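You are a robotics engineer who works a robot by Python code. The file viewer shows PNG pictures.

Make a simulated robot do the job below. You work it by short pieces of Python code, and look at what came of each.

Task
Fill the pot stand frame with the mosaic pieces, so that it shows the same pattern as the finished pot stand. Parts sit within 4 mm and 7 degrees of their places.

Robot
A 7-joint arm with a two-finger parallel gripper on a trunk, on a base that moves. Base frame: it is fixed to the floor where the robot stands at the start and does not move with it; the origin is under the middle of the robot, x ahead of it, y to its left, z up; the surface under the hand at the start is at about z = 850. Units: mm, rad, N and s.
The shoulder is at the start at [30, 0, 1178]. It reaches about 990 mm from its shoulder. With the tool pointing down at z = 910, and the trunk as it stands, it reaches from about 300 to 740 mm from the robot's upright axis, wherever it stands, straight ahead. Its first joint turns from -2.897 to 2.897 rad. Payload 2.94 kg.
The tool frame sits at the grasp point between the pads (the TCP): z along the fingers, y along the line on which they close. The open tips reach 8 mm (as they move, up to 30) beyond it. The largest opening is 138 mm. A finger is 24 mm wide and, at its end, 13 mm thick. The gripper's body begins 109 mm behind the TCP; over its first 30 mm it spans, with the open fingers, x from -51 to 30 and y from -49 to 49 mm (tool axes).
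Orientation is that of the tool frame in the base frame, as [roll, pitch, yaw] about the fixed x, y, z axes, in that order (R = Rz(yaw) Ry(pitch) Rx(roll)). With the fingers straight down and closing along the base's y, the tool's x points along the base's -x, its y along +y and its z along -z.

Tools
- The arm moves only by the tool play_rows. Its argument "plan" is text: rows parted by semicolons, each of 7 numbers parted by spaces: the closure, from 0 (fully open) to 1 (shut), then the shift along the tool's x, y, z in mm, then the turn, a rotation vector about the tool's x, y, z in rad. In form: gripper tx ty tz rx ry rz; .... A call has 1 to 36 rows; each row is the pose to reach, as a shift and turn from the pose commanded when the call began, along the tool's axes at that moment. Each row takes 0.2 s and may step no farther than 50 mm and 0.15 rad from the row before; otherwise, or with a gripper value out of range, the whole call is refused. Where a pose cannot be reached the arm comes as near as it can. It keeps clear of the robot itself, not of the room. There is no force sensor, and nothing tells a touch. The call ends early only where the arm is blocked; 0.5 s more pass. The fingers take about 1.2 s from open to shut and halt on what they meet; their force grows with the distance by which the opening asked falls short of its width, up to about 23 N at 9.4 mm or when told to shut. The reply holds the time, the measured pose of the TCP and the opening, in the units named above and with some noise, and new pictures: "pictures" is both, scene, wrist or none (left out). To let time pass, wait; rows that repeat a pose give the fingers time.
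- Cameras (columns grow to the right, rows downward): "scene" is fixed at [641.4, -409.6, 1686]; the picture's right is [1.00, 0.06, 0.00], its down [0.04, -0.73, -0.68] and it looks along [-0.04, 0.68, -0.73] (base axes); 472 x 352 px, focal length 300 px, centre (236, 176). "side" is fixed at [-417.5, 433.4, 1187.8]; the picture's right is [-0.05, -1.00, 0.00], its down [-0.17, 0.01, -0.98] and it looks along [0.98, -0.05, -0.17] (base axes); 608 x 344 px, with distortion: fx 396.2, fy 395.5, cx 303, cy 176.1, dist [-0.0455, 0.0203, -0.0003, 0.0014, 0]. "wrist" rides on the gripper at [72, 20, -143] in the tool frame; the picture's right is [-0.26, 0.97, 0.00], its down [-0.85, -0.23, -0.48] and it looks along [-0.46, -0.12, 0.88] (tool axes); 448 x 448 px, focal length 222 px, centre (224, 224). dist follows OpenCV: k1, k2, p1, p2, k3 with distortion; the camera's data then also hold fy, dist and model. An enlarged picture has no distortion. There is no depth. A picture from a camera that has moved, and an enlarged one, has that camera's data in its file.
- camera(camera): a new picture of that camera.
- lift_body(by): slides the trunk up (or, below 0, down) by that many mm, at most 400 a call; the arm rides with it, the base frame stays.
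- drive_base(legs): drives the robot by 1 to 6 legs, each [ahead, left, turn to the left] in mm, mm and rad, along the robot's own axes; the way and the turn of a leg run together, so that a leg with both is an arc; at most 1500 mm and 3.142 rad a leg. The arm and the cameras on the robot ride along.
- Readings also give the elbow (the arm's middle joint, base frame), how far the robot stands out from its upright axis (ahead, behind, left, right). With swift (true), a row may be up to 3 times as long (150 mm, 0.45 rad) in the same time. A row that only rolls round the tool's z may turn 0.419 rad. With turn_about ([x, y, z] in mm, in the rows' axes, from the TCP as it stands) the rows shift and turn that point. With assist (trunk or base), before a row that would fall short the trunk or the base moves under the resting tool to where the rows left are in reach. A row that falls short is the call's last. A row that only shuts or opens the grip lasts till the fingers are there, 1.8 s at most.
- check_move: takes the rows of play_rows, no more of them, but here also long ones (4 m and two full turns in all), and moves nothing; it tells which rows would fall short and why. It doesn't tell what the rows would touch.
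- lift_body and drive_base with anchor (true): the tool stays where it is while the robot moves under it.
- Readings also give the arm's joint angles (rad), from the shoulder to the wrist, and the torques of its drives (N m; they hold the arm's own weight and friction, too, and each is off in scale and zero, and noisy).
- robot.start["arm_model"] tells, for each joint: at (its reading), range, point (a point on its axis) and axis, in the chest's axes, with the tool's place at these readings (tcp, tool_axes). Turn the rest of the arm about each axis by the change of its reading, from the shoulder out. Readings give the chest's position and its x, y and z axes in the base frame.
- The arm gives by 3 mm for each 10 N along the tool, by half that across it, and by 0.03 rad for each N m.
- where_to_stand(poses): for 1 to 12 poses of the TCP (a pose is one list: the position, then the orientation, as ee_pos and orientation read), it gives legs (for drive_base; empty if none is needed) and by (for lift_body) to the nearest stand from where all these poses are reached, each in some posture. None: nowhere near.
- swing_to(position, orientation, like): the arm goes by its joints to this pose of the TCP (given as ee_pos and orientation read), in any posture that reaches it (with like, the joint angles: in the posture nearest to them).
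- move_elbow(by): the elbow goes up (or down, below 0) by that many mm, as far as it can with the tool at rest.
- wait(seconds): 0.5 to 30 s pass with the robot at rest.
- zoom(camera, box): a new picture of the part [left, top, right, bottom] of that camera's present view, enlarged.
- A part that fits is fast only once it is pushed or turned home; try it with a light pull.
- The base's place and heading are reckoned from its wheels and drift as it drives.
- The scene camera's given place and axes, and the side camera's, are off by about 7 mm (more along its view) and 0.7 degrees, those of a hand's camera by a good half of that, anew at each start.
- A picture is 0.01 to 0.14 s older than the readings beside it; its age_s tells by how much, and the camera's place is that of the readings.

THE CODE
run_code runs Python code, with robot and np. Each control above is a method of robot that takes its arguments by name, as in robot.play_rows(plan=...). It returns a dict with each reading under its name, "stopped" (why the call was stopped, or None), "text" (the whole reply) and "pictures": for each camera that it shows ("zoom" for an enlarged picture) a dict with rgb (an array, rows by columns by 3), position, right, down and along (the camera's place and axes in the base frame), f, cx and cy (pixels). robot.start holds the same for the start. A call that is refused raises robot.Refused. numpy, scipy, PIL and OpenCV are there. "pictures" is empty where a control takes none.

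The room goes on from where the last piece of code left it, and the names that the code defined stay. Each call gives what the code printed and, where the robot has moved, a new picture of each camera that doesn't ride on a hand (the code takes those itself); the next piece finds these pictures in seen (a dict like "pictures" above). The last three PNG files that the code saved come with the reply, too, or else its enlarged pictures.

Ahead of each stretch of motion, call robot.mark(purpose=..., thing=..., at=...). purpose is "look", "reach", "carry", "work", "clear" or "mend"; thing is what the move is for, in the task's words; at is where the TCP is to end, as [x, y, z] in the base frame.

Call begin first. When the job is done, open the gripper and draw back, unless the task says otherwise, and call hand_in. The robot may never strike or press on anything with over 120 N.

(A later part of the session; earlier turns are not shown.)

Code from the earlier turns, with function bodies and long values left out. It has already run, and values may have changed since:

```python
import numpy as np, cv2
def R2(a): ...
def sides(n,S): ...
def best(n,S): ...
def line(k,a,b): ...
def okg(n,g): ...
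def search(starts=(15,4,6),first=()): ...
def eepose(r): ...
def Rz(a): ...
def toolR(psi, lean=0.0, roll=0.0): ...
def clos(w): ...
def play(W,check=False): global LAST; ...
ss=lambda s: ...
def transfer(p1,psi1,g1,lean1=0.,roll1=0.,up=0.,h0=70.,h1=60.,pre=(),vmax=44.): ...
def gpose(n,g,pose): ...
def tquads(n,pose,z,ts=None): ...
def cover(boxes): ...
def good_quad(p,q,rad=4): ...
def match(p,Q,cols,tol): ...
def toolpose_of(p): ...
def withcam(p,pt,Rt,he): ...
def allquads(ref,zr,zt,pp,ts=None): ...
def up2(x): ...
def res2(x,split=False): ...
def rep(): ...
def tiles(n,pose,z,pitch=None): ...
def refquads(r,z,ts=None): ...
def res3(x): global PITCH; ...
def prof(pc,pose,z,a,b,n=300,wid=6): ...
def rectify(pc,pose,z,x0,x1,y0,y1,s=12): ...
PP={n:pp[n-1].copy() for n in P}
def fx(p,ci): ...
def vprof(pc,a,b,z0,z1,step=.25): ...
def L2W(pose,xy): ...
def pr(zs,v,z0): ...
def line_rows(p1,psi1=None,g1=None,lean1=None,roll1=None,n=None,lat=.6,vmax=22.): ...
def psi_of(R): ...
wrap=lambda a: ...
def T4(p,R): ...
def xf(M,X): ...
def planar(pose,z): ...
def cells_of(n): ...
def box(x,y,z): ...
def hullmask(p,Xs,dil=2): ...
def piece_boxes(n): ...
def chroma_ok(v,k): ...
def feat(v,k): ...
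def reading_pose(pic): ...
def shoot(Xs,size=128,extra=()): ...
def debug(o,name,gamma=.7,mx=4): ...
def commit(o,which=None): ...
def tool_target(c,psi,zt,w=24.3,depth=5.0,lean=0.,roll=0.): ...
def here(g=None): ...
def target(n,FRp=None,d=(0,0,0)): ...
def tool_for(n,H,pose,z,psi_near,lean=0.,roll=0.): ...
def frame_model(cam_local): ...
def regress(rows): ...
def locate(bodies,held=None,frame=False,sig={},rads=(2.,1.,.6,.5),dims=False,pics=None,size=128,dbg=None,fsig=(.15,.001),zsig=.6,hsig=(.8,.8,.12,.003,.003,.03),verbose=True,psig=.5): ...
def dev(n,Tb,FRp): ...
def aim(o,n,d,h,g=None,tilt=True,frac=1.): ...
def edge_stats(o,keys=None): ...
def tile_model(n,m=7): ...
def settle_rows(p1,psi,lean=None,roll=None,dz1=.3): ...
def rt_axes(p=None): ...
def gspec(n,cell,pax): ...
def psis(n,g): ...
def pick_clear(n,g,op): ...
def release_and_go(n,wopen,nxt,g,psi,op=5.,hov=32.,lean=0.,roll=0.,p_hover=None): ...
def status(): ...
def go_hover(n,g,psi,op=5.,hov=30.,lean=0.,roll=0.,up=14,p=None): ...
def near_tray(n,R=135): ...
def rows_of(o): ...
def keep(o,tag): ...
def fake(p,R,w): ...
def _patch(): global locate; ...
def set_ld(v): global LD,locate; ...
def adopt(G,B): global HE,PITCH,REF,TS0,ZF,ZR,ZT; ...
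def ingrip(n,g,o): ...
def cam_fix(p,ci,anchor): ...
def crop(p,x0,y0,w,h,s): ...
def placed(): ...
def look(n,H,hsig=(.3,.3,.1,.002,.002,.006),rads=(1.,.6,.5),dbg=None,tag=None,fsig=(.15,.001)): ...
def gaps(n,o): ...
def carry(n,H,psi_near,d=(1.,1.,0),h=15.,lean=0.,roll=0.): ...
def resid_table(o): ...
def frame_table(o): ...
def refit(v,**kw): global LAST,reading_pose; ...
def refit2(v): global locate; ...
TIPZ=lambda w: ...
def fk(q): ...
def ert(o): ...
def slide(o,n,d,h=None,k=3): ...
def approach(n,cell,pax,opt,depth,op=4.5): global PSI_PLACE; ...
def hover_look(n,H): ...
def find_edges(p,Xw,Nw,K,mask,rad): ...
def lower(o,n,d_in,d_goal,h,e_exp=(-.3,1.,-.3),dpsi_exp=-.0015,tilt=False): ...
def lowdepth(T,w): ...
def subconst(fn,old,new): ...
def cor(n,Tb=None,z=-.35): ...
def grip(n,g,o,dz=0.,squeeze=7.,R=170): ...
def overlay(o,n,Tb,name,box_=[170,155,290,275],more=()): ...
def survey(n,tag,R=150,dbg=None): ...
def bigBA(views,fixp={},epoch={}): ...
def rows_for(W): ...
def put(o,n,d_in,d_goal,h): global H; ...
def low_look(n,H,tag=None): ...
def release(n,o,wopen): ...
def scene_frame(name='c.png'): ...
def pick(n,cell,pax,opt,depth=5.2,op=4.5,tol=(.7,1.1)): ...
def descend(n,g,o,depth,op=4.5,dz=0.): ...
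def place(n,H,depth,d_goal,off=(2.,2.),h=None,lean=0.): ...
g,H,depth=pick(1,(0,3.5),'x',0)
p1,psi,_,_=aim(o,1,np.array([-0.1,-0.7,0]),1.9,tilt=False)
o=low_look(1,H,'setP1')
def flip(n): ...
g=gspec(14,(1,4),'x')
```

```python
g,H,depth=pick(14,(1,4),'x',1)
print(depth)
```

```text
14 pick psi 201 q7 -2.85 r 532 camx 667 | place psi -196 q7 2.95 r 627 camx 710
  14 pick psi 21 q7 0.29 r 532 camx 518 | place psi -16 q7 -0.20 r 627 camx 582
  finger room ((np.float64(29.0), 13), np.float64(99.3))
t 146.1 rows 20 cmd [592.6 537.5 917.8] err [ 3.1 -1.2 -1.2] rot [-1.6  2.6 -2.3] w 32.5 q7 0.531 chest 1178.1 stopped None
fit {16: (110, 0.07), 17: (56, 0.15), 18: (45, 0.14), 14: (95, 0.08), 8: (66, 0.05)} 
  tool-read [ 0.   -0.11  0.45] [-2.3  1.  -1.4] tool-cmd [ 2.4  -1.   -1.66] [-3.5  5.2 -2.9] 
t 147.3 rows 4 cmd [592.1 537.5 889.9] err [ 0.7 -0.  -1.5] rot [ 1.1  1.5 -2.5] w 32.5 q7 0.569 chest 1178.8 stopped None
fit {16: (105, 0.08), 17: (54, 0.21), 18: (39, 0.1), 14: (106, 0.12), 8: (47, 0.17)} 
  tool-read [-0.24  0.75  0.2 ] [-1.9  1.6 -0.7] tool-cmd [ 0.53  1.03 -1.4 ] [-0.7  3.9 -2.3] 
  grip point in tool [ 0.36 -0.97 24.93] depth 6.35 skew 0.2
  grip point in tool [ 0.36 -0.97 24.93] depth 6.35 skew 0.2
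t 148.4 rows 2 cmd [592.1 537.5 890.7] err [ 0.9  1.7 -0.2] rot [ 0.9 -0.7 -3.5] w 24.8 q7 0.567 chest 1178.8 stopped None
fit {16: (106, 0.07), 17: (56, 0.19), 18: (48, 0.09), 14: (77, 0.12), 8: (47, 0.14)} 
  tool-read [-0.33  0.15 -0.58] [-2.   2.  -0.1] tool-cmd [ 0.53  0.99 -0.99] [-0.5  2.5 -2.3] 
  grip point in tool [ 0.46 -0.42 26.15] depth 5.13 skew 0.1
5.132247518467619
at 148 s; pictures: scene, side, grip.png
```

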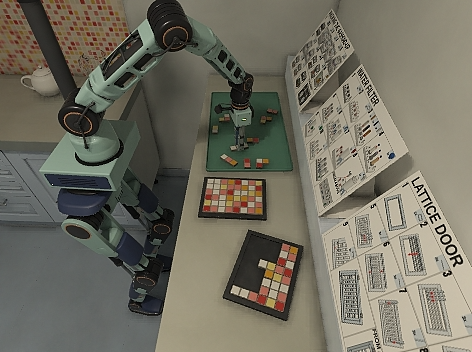

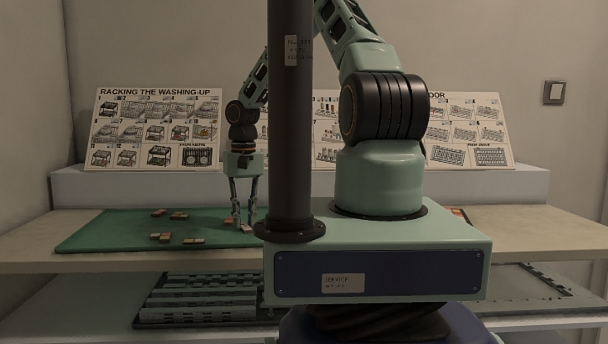

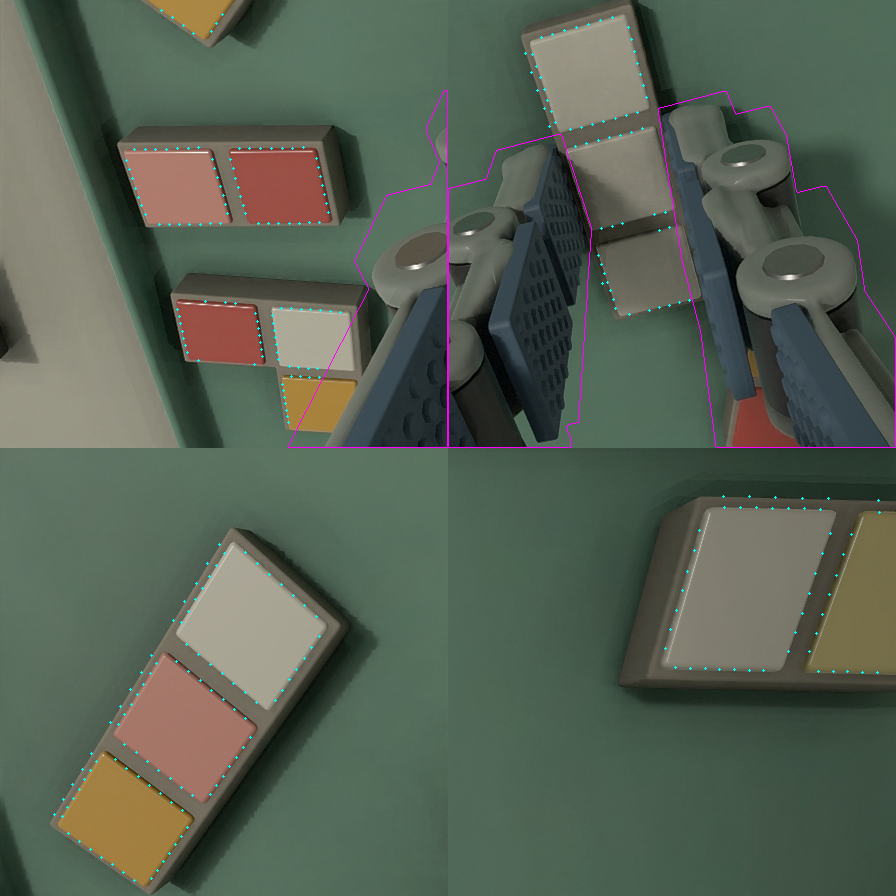

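```python
o=place(14,H,depth,(-1.2,-1.1,0),off=(2.4,2.4))
```

```text
t 152.7 rows 19 cmd [645.1 -46.2 907.9] err [1.  0.4 1.4] rot [-7.2 -1.1 -0. ] w 24.8 q7 -0.087 chest 1178.2 stopped None
fit {1: (67, 0.11), 9: (52, 0.07), 10: (33, 0.08), 'h': (237, 0.06), 'f': (317, 0.04), 2: (146, 0.11), 3: (102, 0.09), 4: (51, 0.13), 12: (153, 0.14)} 
  tool-read [ 0.15 -0.32 -0.98] [ 1.   2.2 -0.3] tool-cmd [0.69 0.49 0.32] [-5.   1.6 -0.6] ('held d', [-0.02, -0.062, 0.09, 0.0, 0.002, 0.0])
  placed: 1:(-0.3,-1.9,0.1) 2:(0.7,-0.7,0.0) 3:(-1.8,-0.1,0.2) 4:(-0.6,-0.7,-0.1) 9:(-0.8,-1.4,-0.0) 10:(-0.9,-0.9,0.8) 11:(-1.3,-0.6,0.0) 12:(-0.0,-0.6,-0.4) 15:(-0.9,-0.7,0.3) frame [699.717   2.463   1.291]
  HELD 14: dx 1.42 dy 1.08 turn 0.03 h [14.97 14.87 14.77]  gaps {'-x:1': 2.72, '-y:10': 2.98, '+y:rim': 0.12}
  err r,t,z [0.32 0.78 0.32]
t 154.1 rows 7 cmd [646.7 -49.6 899.5] err [-0.5  1.6  0.1] rot [2.4 2.4 0.7] w 24.8 q7 -0.098 chest 1178.1 stopped None
fit {1: (48, 0.11), 9: (125, 0.08), 10: (56, 0.05), 'h': (314, 0.05), 'f': (329, 0.04), 2: (196, 0.11), 3: (163, 0.11), 4: (97, 0.12), 11: (2, 0.03), 12: (188, 0.12)} 
  tool-read [ 0.46 -0.39  0.03] [ 2.1  1.2 -1.1] tool-cmd [-0.42  1.2  -0.62] [ 4.2  2.5 -0.6] ('held d', [0.015, -0.024, 0.038, 0.0, 0.0, 0.001])
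  placed: 1:(-0.3,-1.9,0.0) 2:(0.7,-0.7,0.0) 3:(-1.8,-0.1,0.2) 4:(-0.6,-0.7,-0.0) 9:(-0.8,-1.4,0.0) 10:(-1.0,-0.8,1.2) 11:(-1.3,-0.7,0.0) 12:(-0.1,-0.6,-0.4) 15:(-0.9,-0.7,0.3) frame [699.704   2.49    1.292]
  HELD 14: dx -0.77 dy 0.01 turn 0.07 h [5.68 5.66 5.64]  gaps {'-x:1': 0.51, '-y:10': 1.88, '+y:rim': 1.19}
  err r,t,z [-1.01  0.77 -0.62] torques [-0.84, -21.29, 1.71, -4.8, 0.14, -0.13, 0.18]
at 154 s; pictures: scene, side, a.png, b.png
```

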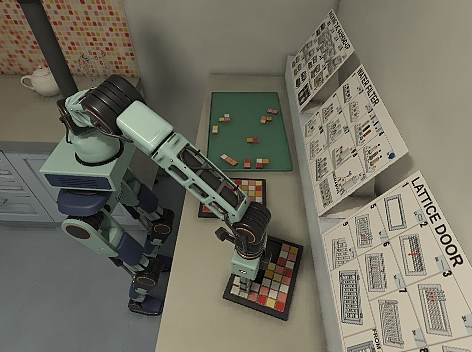

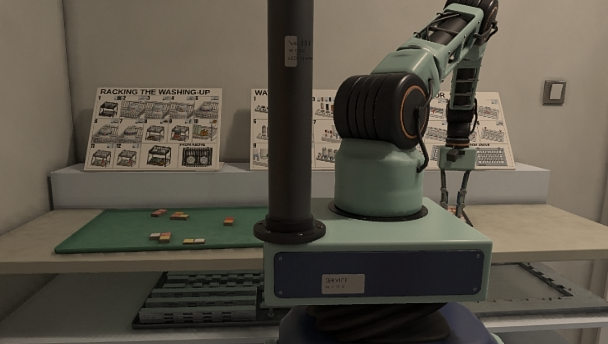

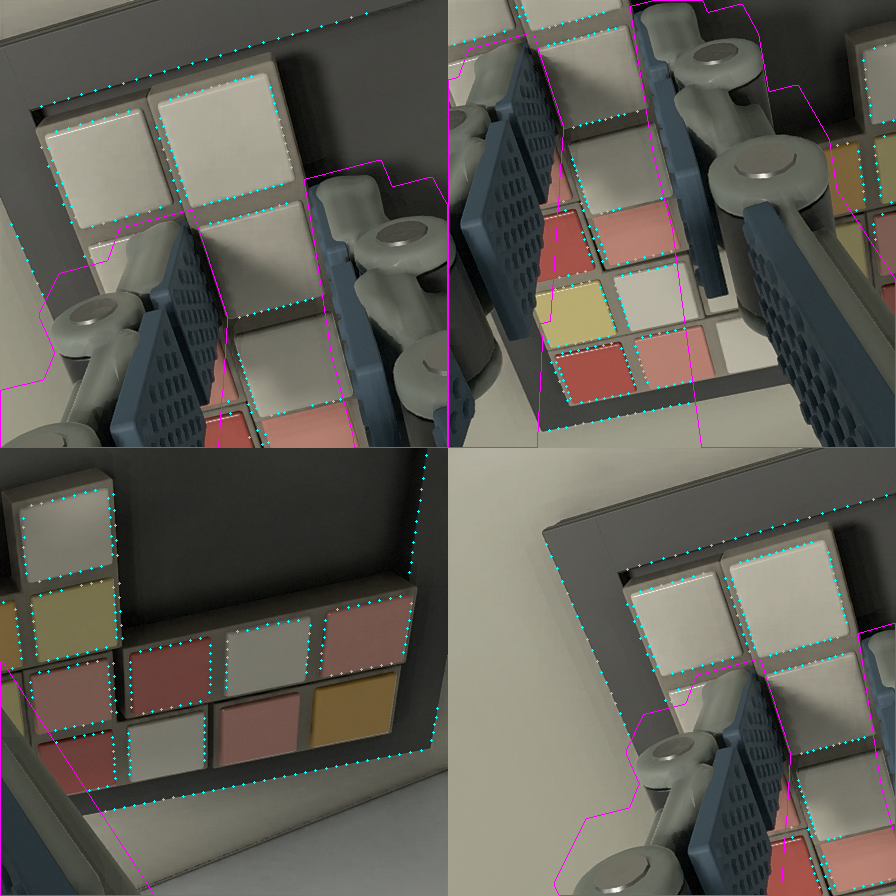

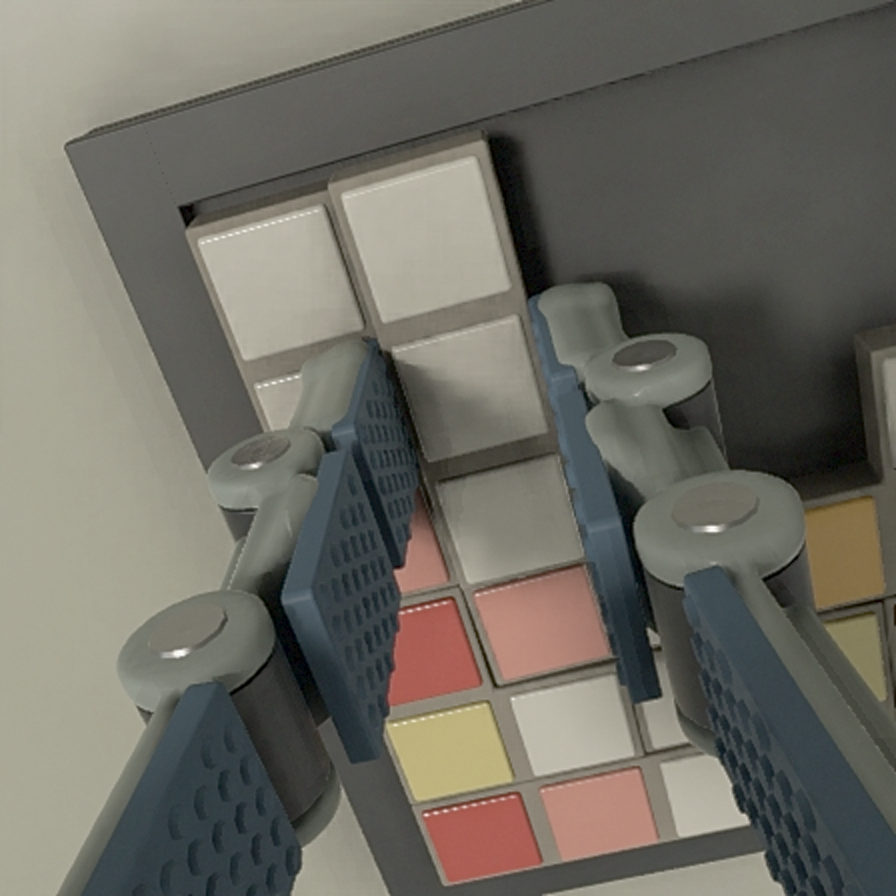

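```python
o2=release(14,o,30)
g=gspec(17,(2.5,3),'y'); psis(17,g); print(pick_clear(17,g,4.5),pick_clear(17,g,3.5))
```

```text
t 154.7 rows 1 cmd [646.7 -49.6 899.5] err [-0.4  1.1  0.4] rot [2.4 2.4 0.7] w 30.0 q7 -0.099 chest 1178.2 stopped None
fit {1: (56, 0.08), 2: (138, 0.13), 3: (100, 0.12), 4: (97, 0.12), 9: (133, 0.11), 10: (90, 0.05), 14: (194, 0.09), 'f': (312, 0.04), 12: (153, 0.16)} 
  tool-read [ 0.38 -0.31  0.08] [ 1.6  0.9 -1.4] tool-cmd [-0.41  0.77 -0.23] [ 3.4  1.9 -1. ] 
  placed: 1:(-0.7,-1.9,0.1) 2:(0.7,-0.7,0.0) 3:(-1.8,-0.1,0.2) 4:(-0.7,-0.7,-0.0) 9:(-0.8,-1.3,0.1) 10:(-1.0,-0.7,1.4) 11:(-1.3,-0.7,0.0) 12:(-0.1,-0.7,-0.4) 14:(-1.1,-0.5,0.2) 15:(-1.0,-0.7,0.3) frame [699.685   2.538   1.292]
  17 pick psi -84 q7 1.93 r 530 camx 642 | place psi -106 q7 1.44 r 641 camx 720
  17 pick psi 96 q7 -1.21 r 530 camx 616 | place psi 74 q7 -1.70 r 641 camx 642
((np.float64(5.3), 18), np.float64(22.5)) ((np.float64(6.2), 18), np.float64(22.5))
at 155 s; pictures: scene, side, rel.png
```

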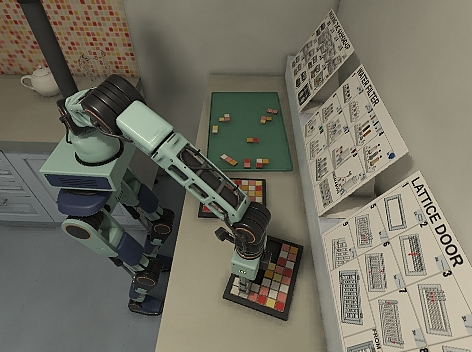

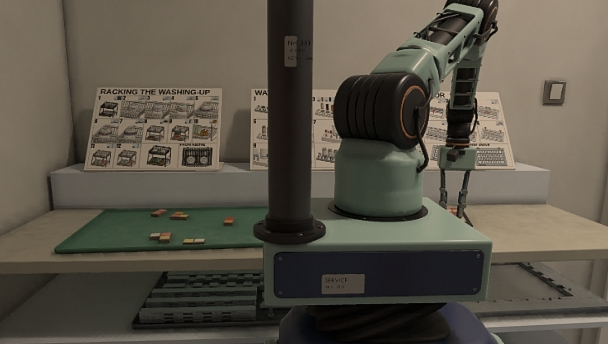

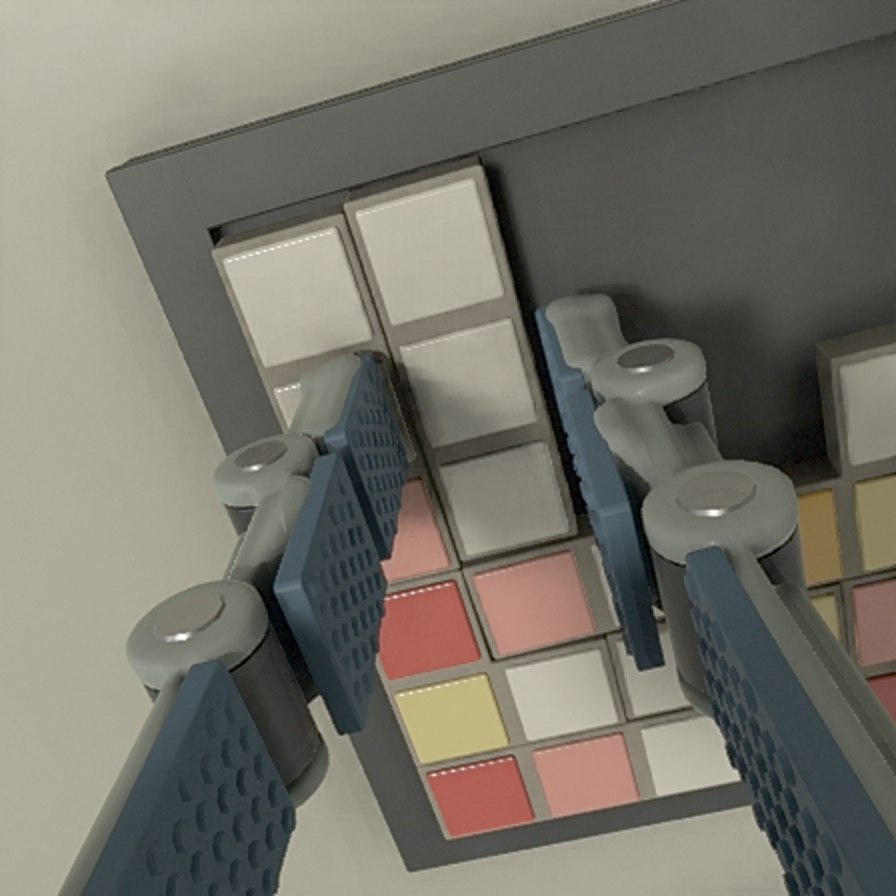

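```python
g,H,depth=pick(17,(2.5,3),'y',0,op=4.0)
print(depth)
```

```text
17 pick psi -84 q7 1.93 r 530 camx 642 | place psi -106 q7 1.44 r 641 camx 720
  17 pick psi 96 q7 -1.21 r 530 camx 616 | place psi 74 q7 -1.70 r 641 camx 642
  finger room ((np.float64(5.8), 18), np.float64(22.5))
t 158.5 rows 17 cmd [628.7 443.9 917.8] err [-1.   0.3  0.5] rot [-3.6 -4.   1.7] w 31.6 q7 1.866 chest 1178.7 stopped None
fit {17: (61, 0.06), 18: (87, 0.1), 16: (61, 0.14)} 
  tool-read [-0.33 -0.64  0.76] [-0.6  0.1  0.3] tool-cmd [-1.41  0.17  0.98] [-3.6 -3.2  3.5] 
t 159.5 rows 4 cmd [629.8 443.9 889.5] err [-0.2  2.  -0.7] rot [-2.5  5.4 -1.4] w 31.6 q7 1.89 chest 1179.4 stopped None
fit {17: (86, 0.11), 18: (138, 0.15), 16: (62, 0.13)} 
  tool-read [-0.05 -0.19  0.57] [-0.2 -0.5  0.3] tool-cmd [-0.15  1.62 -0.43] [-2.2  5.3  0.2] 
  grip point in tool [-0.87 -0.54 25.52] depth 5.77 skew -0.1
  grip point in tool [-0.87 -0.54 25.52] depth 5.77 skew -0.1
t 160.6 rows 1 cmd [629.8 443.9 889.5] err [-0.5  1.9 -0.7] rot [-2.1  1.4 -0.4] w 25.2 q7 1.89 chest 1179.4 stopped None
fit {17: (62, 0.12), 18: (94, 0.13), 16: (57, 0.11)} 
  tool-read [ 0.88 -0.35 -0.04] [-0.3 -1.3 -0.1] tool-cmd [-0.46  1.59 -0.27] [-2.2 -0.3  0.3] 
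  grip point in tool [-1.13 -0.34 25.67] depth 5.62 skew 0.2
5.616128007091575
at 161 s; pictures: scene, side, grip.png
```

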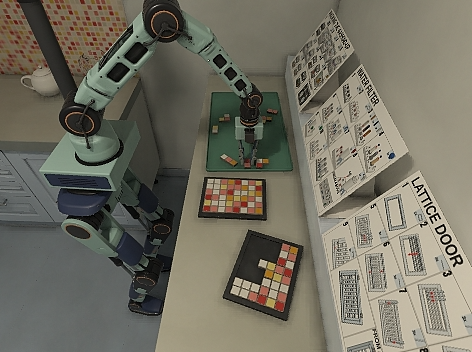

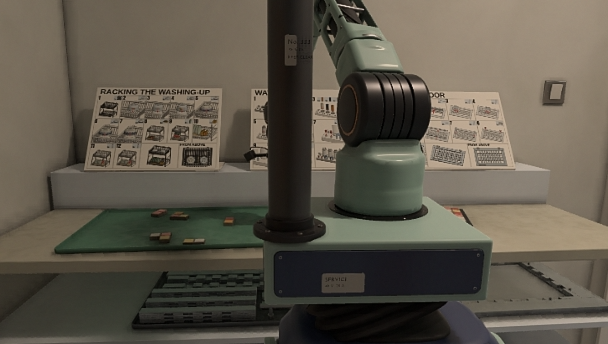

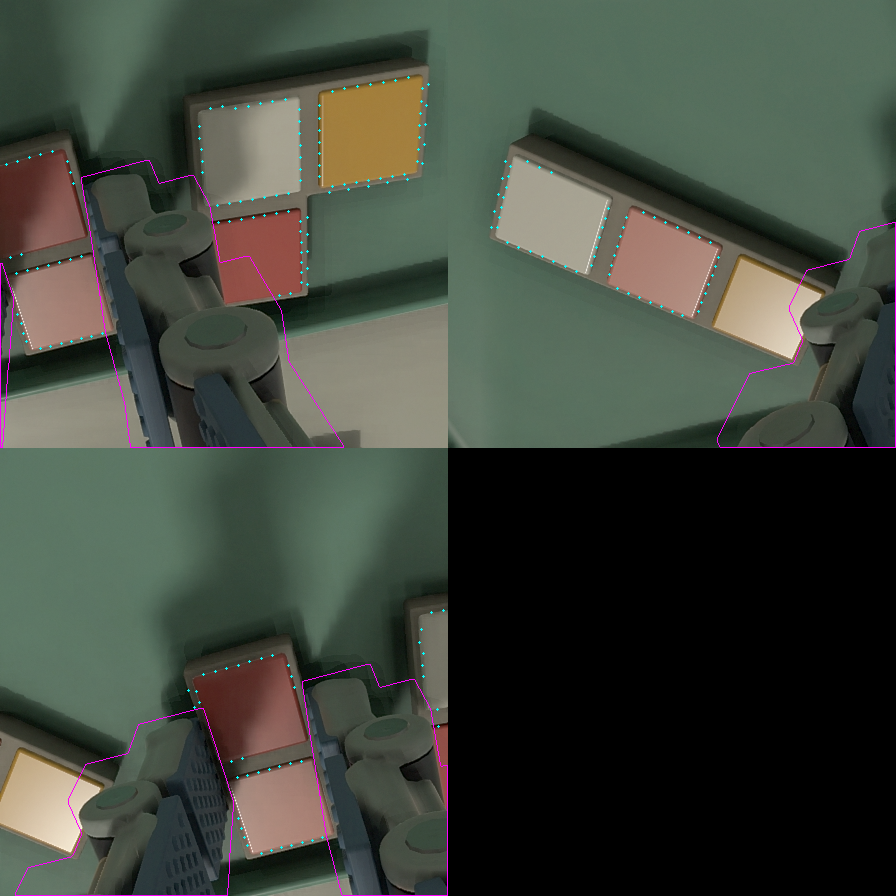

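```python
o=place(17,H,depth,(-0.7,-1.4,0),off=(0.5,2.4))
```

```text
t 164.5 rows 17 cmd [679.7 -17.3 907.4] err [ 0.6  0.7 -3. ] rot [-3.2 -3.9  1.2] w 25.2 q7 1.328 chest 1176.9 stopped None
fit {1: (103, 0.13), 2: (205, 0.08), 3: (166, 0.07), 14: (78, 0.04), 'h': (120, 0.08), 'f': (346, 0.09), 4: (204, 0.15), 9: (89, 0.11), 11: (172, 0.11), 12: (151, 0.07), 15: (65, 0.04)} 
  tool-read [-0.49  0.04  0.73] [-1.8 -0.4 -1.7] tool-cmd [-0.02  1.23 -1.88] [-3.3 -3.3  0.3] ('held d', [-0.115, 0.025, 0.076, -0.0, -0.004, 0.002])
  placed: 1:(-0.8,-1.7,-0.0) 2:(0.7,-0.6,0.3) 3:(-1.8,-0.1,-0.2) 4:(-0.9,-0.6,-0.1) 9:(-0.9,-1.2,-0.1) 10:(-1.1,-0.5,1.4) 11:(-1.4,-0.4,0.1) 12:(-0.2,-0.7,-0.5) 14:(-1.0,-0.3,0.1) 15:(-1.3,-0.6,0.1) frame [699.796   2.551   1.293]
  HELD 17: dx 0.71 dy 1.85 turn 0.05 h [12.69 12.8 ]  gaps {'+x:2': 0.91, '-y:2': 3.5, '-x:14': 2.7, '-y:10': 2.78}
  err r,t,z [-0.62  1.07 -1.88]
t 166.2 rows 7 cmd [682.1 -19.3 900.1] err [-0.8 -0.3  1.1] rot [-3.2 -3.9  0.3] w 25.2 q7 1.323 chest 1176.9 stopped None
fit {1: (50, 0.13), 2: (172, 0.08), 3: (213, 0.07), 14: (51, 0.19), 'h': (93, 0.14), 'f': (287, 0.09), 4: (206, 0.16), 9: (55, 0.12), 11: (223, 0.09), 12: (167, 0.07), 15: (61, 0.04)} 
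  tool-read [-0.32  0.34 -0.57] [-0.7 -0.1 -1.3] tool-cmd [-0.92  0.18  0.09] [-2.8 -4.2 -0.2] ('held d', [-0.085, 0.014, 0.042, 0.0, -0.001, -0.0])
  placed: 1:(-0.9,-1.6,-0.1) 2:(0.8,-0.6,0.2) 3:(-1.8,-0.1,-0.2) 4:(-0.9,-0.6,-0.2) 9:(-0.8,-1.1,-0.1) 10:(-1.1,-0.4,1.3) 11:(-1.3,-0.4,-0.0) 12:(-0.1,-0.7,-0.5) 14:(-1.3,-0.2,-0.1) 15:(-1.2,-0.6,0.1) frame [699.837   2.533   1.294]
  HELD 17: dx -1.64 dy -0.47 turn 0.03 h [7.44 7.55]  gaps {'+x:2': 3.29, '-y:2': 1.12, '-x:14': 0.7, '-y:10': 0.4}
  err r,t,z [-0.89 -0.28  0.09] torques [-1.35, -21.02, -0.91, -5.57, 0.14, 0.08, 0.22]
at 166 s; pictures: scene, side, a.png, b.png
```

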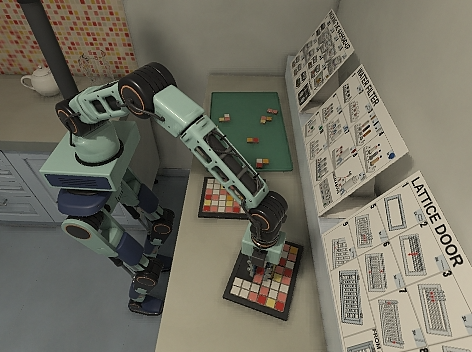

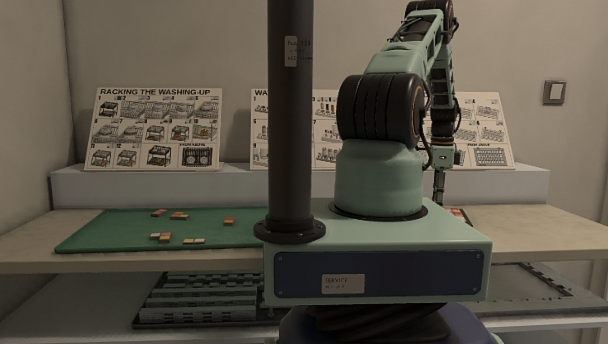

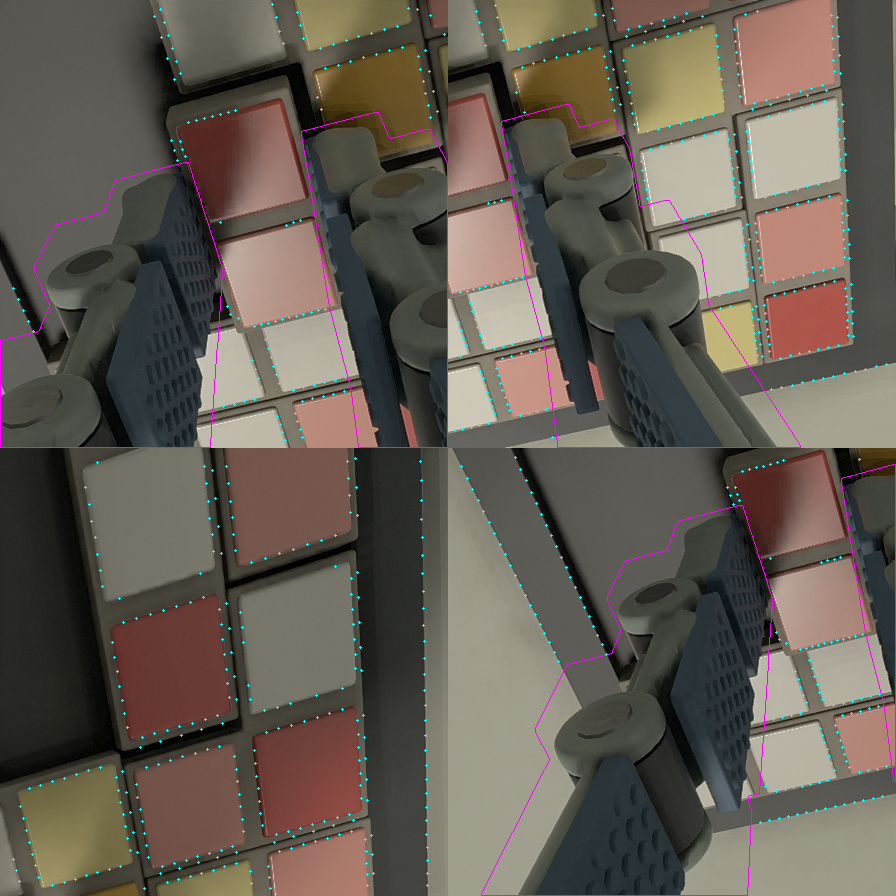

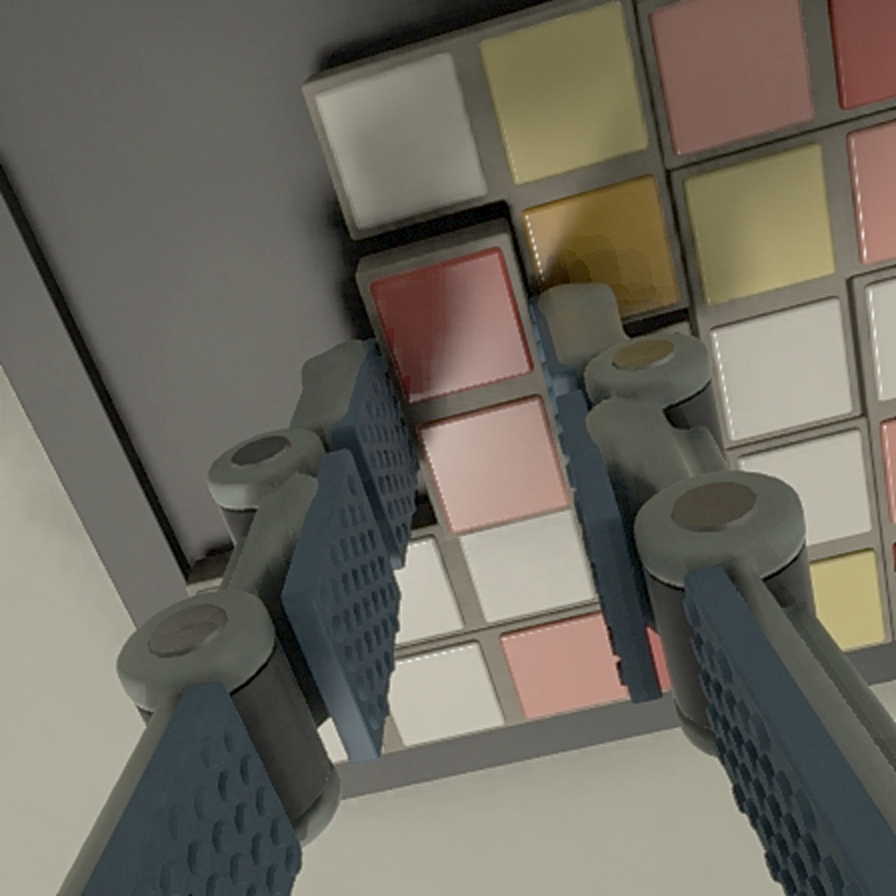

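```python
slide(o,17,(-1.3,-1.0,0),h=6.5,k=2)
o=low_look(17,H,'setP17')
```

```text
t 166.8 rows 2 cmd [682.7 -19.1 899.1] err [ 0.2  0.6 -0.7] rot [-3.2 -3.9  0.3] w 25.2 q7 1.326 chest 1176.9 stopped None
fit {1: (52, 0.12), 2: (181, 0.09), 3: (195, 0.07), 11: (135, 0.13), 14: (48, 0.03), 'h': (93, 0.14), 4: (99, 0.17), 9: (25, 0.15), 'f': (314, 0.09), 12: (169, 0.07), 15: (62, 0.04)} 
  tool-read [-0.69  0.09 -0.05] [-1.1 -0.5  0. ] tool-cmd [-0.44  1.17 -0.45] [-2.3 -3.3 -0. ] ('held d', [-0.085, 0.009, 0.04, 0.0, -0.001, -0.001])
  placed: 1:(-0.9,-1.7,-0.1) 2:(0.7,-0.6,0.3) 3:(-1.8,-0.1,-0.2) 4:(-0.9,-0.6,-0.2) 9:(-0.8,-1.1,-0.1) 10:(-1.1,-0.4,1.3) 11:(-1.3,-0.4,-0.0) 12:(-0.2,-0.7,-0.5) 14:(-1.3,-0.3,-0.1) 15:(-1.3,-0.6,0.1) frame [699.855   2.538   1.294]
  HELD 17: dx -0.23 dy -1.13 turn 0.01 h [5.96 6.07]  gaps {'+x:2': 1.8, '-y:2': 0.49, '-x:14': 2.1, '-y:10': -0.28}
  err r,t,z [-0.96  0.81 -0.45] torques [-1.09, -21.61, -1.05, -5.64, 0.15, -0.09, 0.16]
at 167 s; pictures: scene, side, b.png
```

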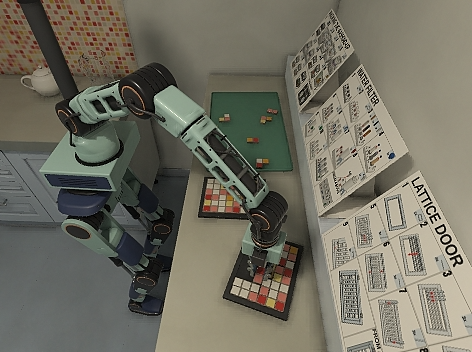

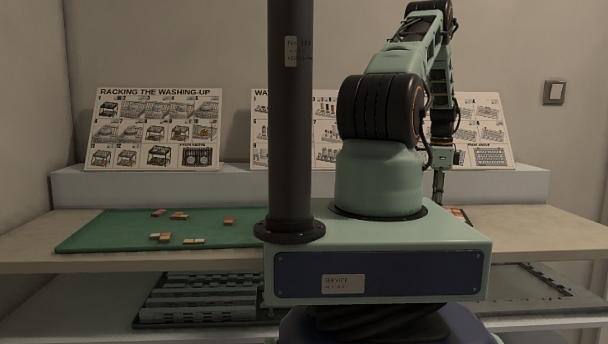

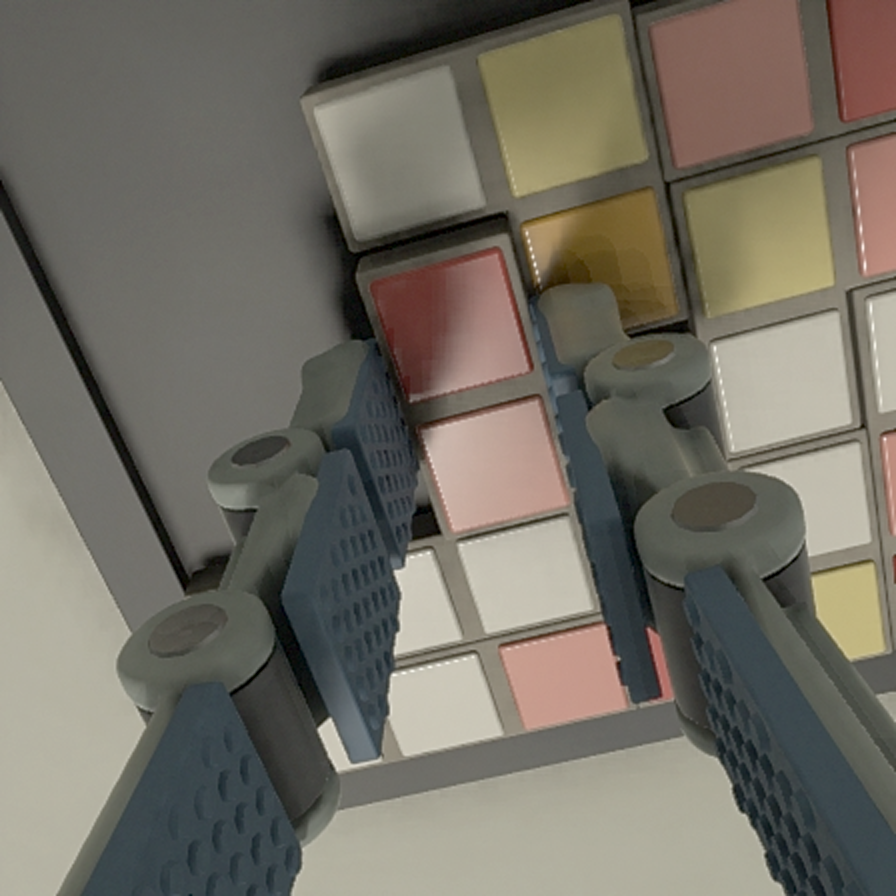

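```python
o2=release(17,o,30)
g=gspec(16,(6,2),'y'); psis(16,g); print(pick_clear(16,g,4.5))
```

```text
t 167.3 rows 1 cmd [682.7 -19.1 899.1] err [ 0.1  0.5 -0.6] rot [-3.2 -3.9  0.3] w 29.9 q7 1.326 chest 1176.9 stopped None
fit {1: (94, 0.12), 2: (133, 0.11), 3: (180, 0.09), 4: (195, 0.16), 9: (32, 0.14), 11: (165, 0.1), 14: (74, 0.12), 17: (67, 0.05), 'f': (300, 0.09), 12: (143, 0.07), 15: (61, 0.04)} 
  tool-read [-0.54  0.12  0.05] [-1.7  0.2 -0.1] tool-cmd [-0.41  1.09 -0.26] [-3.  -2.8 -0.1] 
  placed: 1:(-1.0,-1.7,0.0) 2:(0.7,-0.6,0.2) 3:(-1.8,-0.1,-0.2) 4:(-0.9,-0.6,-0.2) 9:(-0.9,-1.1,-0.2) 10:(-1.1,-0.4,1.3) 11:(-1.4,-0.4,0.0) 12:(-0.2,-0.7,-0.5) 14:(-1.4,-0.2,-0.1) 15:(-1.3,-0.6,0.1) 17:(-0.6,-1.0,-0.1) frame [699.9     2.549   1.294]
  16 pick psi -37 q7 1.18 r 466 camx 511 | place psi -106 q7 1.58 r 652 camx 768
  16 pick psi 143 q7 -1.96 r 466 camx 601 | place psi 74 q7 -1.56 r 652 camx 690
((np.float64(81.4), 18), np.float64(24.5))
at 167 s; pictures: scene, side, rel.png
```

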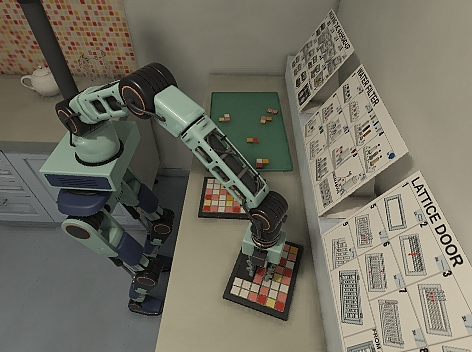

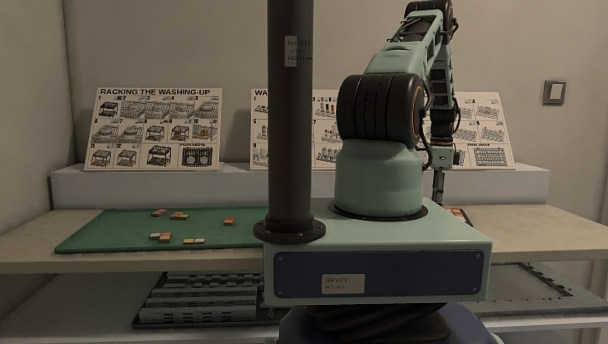

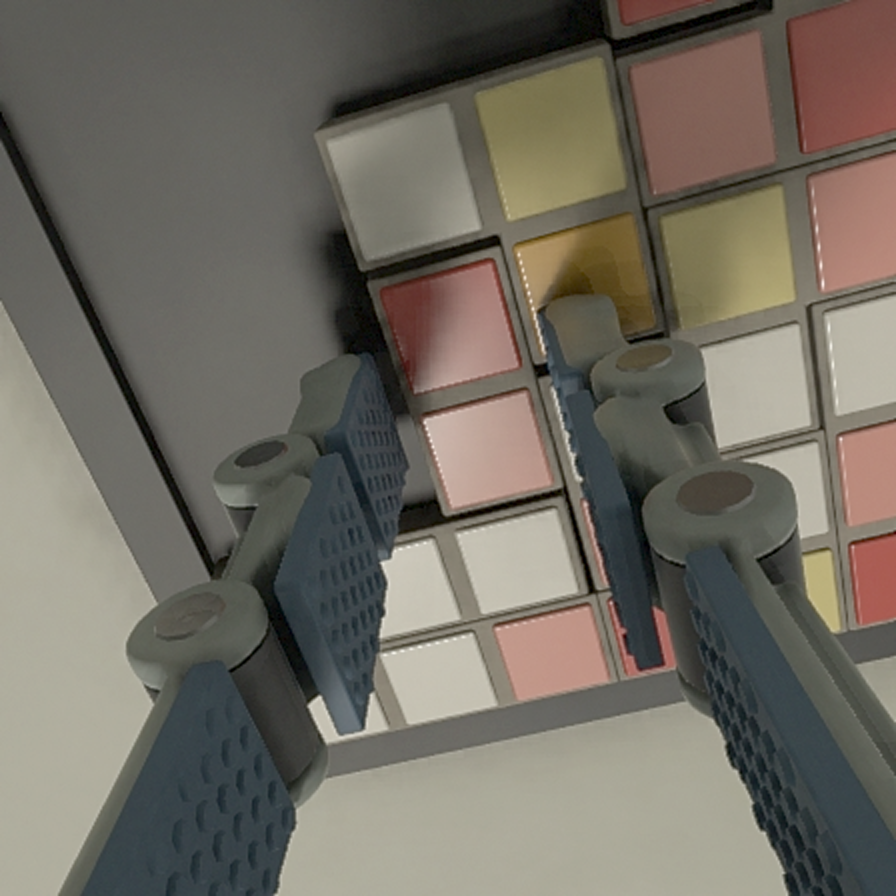

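```python
g,H,depth=pick(16,(6,2),'y',0)
print(depth)
```

```text
16 pick psi -37 q7 1.18 r 466 camx 511 | place psi -106 q7 1.58 r 652 camx 768
  16 pick psi 143 q7 -1.96 r 466 camx 601 | place psi 74 q7 -1.56 r 652 camx 690
  finger room ((np.float64(81.4), 18), np.float64(24.5))
t 171.2 rows 17 cmd [555.9 457.9 917.8] err [-0.3 -0.1  0.2] rot [ 0.1  1.2 -0.5] w 32.1 q7 1.293 chest 1177.2 stopped None
fit {16: (112, 0.1), 18: (31, 0.12), 13: (65, 0.09)} 
  tool-read [-0.17  0.25  0.54] [-0.9  0.3  0.6] tool-cmd [-0.66  0.43 -0.02] [-0.8  1.3  0.7] 
t 172.3 rows 4 cmd [556.5 457.1 889.6] err [ 0.1  1.7 -0.1] rot [ 0.1  1.2 -0.8] w 32.1 q7 1.333 chest 1177.9 stopped None
fit {16: (99, 0.09), 18: (31, 0.04), 13: (37, 0.11)} 
  tool-read [ 0.36 -0.2   0.67] [-0.6 -0.3 -0.5] tool-cmd [-0.19  1.11 -0.02] [-0.2  2.  -0.5] 
  grip point in tool [ 0.24 -0.69 26.07] depth 5.22 skew 0.0
  grip point in tool [ 0.24 -0.69 26.07] depth 5.22 skew 0.0
t 173.4 rows 1 cmd [556.5 457.1 889.6] err [ 0.2  1.9 -0. ] rot [ 0.1  1.2 -0.8] w 25.1 q7 1.333 chest 1177.9 stopped None
fit {16: (68, 0.05), 18: (41, 0.13), 13: (39, 0.09)} 
  tool-read [ 0.39 -0.16  0.59] [-0.7 -0.8 -0.7] tool-cmd [-0.05  1.33 -0.05] [-0.2  1.2 -0.6] 
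  grip point in tool [ 0.29 -0.38 26.04] depth 5.24 skew 0.2
5.243582778941562
at 173 s; pictures: scene, side, grip.png
```

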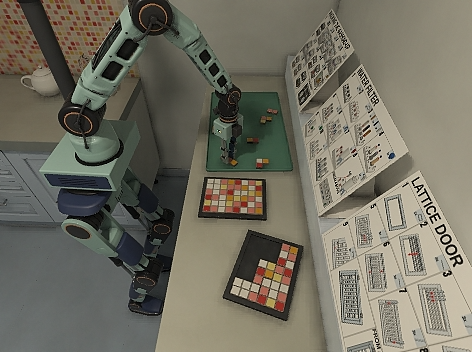

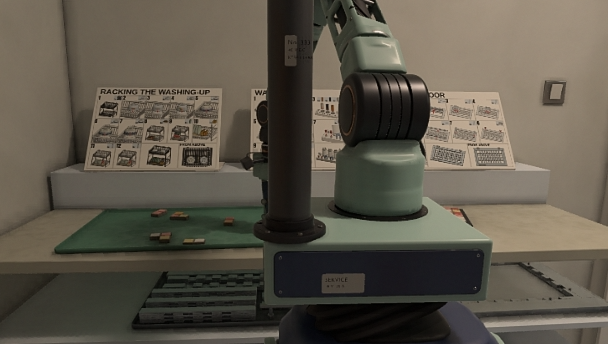

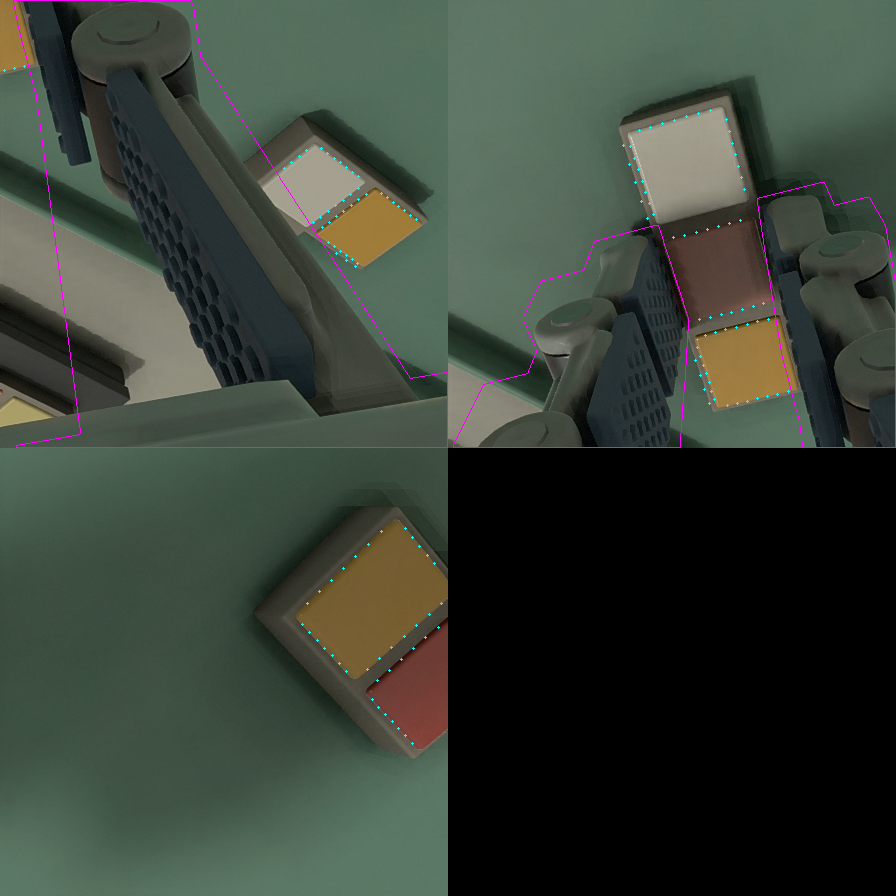

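```python
o=place(16,H,depth,(-1.3,-1.4,0),off=(3.4,2.4))
```

```text
t 177.1 rows 16 cmd [728.6  61.6 907.7] err [ 0.8  1.6 -1.6] rot [-2.1 -0.   1.4] w 25.1 q7 1.492 chest 1178.3 stopped None
fit {2: (107, 0.05), 3: (36, 0.07), 12: (60, 0.06), 15: (101, 0.09), 'h': (150, 0.12), 'f': (199, 0.03), 10: (57, 0.05), 11: (1, 0.1), 17: (112, 0.08)} 
  tool-read [ 0.79 -0.65  0.49] [-0.3 -0.9  0.5] tool-cmd [ 1.45  1.15 -1.1 ] [-3.2 -0.   2.9] ('held d', [-0.051, 0.023, 0.09, 0.0, -0.002, -0.001])
  placed: 1:(-1.0,-1.8,0.0) 2:(0.7,-0.5,0.2) 3:(-2.0,0.1,-0.1) 4:(-0.9,-0.7,-0.2) 9:(-0.9,-1.2,-0.2) 10:(-1.0,-0.9,0.8) 11:(-1.4,-0.5,0.0) 12:(0.0,-0.7,-0.4) 14:(-1.4,-0.3,-0.1) 15:(-1.1,-0.5,-0.0) 17:(-0.5,-1.0,-0.2) frame [699.781   2.579   1.294]
  HELD 16: dx 3.28 dy 0.28 turn 0.10 h [13.4  13.54 13.68]  gaps {'+x:rim': -1.93, '-y:12': 1.68, '-x:2': 3.48}
  err r,t,z [ 0.95  1.59 -1.1 ]
t 178.7 rows 7 cmd [729.8  56.9 899.9] err [-0.9  1.1  0.5] rot [-3.   0.3 -1.4] w 25.1 q7 1.485 chest 1178.3 stopped None
fit {2: (76, 0.05), 3: (62, 0.06), 12: (108, 0.07), 15: (146, 0.07), 'h': (169, 0.08), 'f': (229, 0.04), 10: (62, 0.03), 11: (6, 0.05), 17: (101, 0.06)} 
  tool-read [ 0.67  0.31 -0.24] [-1.3 -0.   0.7] tool-cmd [-0.39  1.39 -0.35] [-5.   1.   0.3] ('held d', [-0.004, 0.039, 0.032, 0.0, -0.0, -0.0])
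  placed: 1:(-1.0,-1.8,0.0) 2:(-0.7,-0.5,0.2) 3:(-1.9,0.0,-0.1) 4:(-0.9,-0.8,-0.2) 9:(-0.9,-1.3,-0.2) 10:(-1.0,-0.9,0.8) 11:(-1.4,-0.6,0.0) 12:(0.1,-0.7,-0.3) 14:(-1.4,-0.3,-0.1) 15:(-1.0,-0.5,-0.0) 17:(-0.5,-1.0,-0.1) frame [699.76    2.628   1.294]
  HELD 16: dx -1.24 dy -0.38 turn 0.10 h [6.31 6.51 6.72]  gaps {'+x:rim': 2.59, '-y:12': 1.13, '-x:2': 0.4}
  err r,t,z [-0.87  1.16 -0.35] torques [-0.9, -21.49, -0.58, -5.13, 0.15, 0.08, 0.08]
at 179 s; pictures: scene, side, a.png, b.png
```

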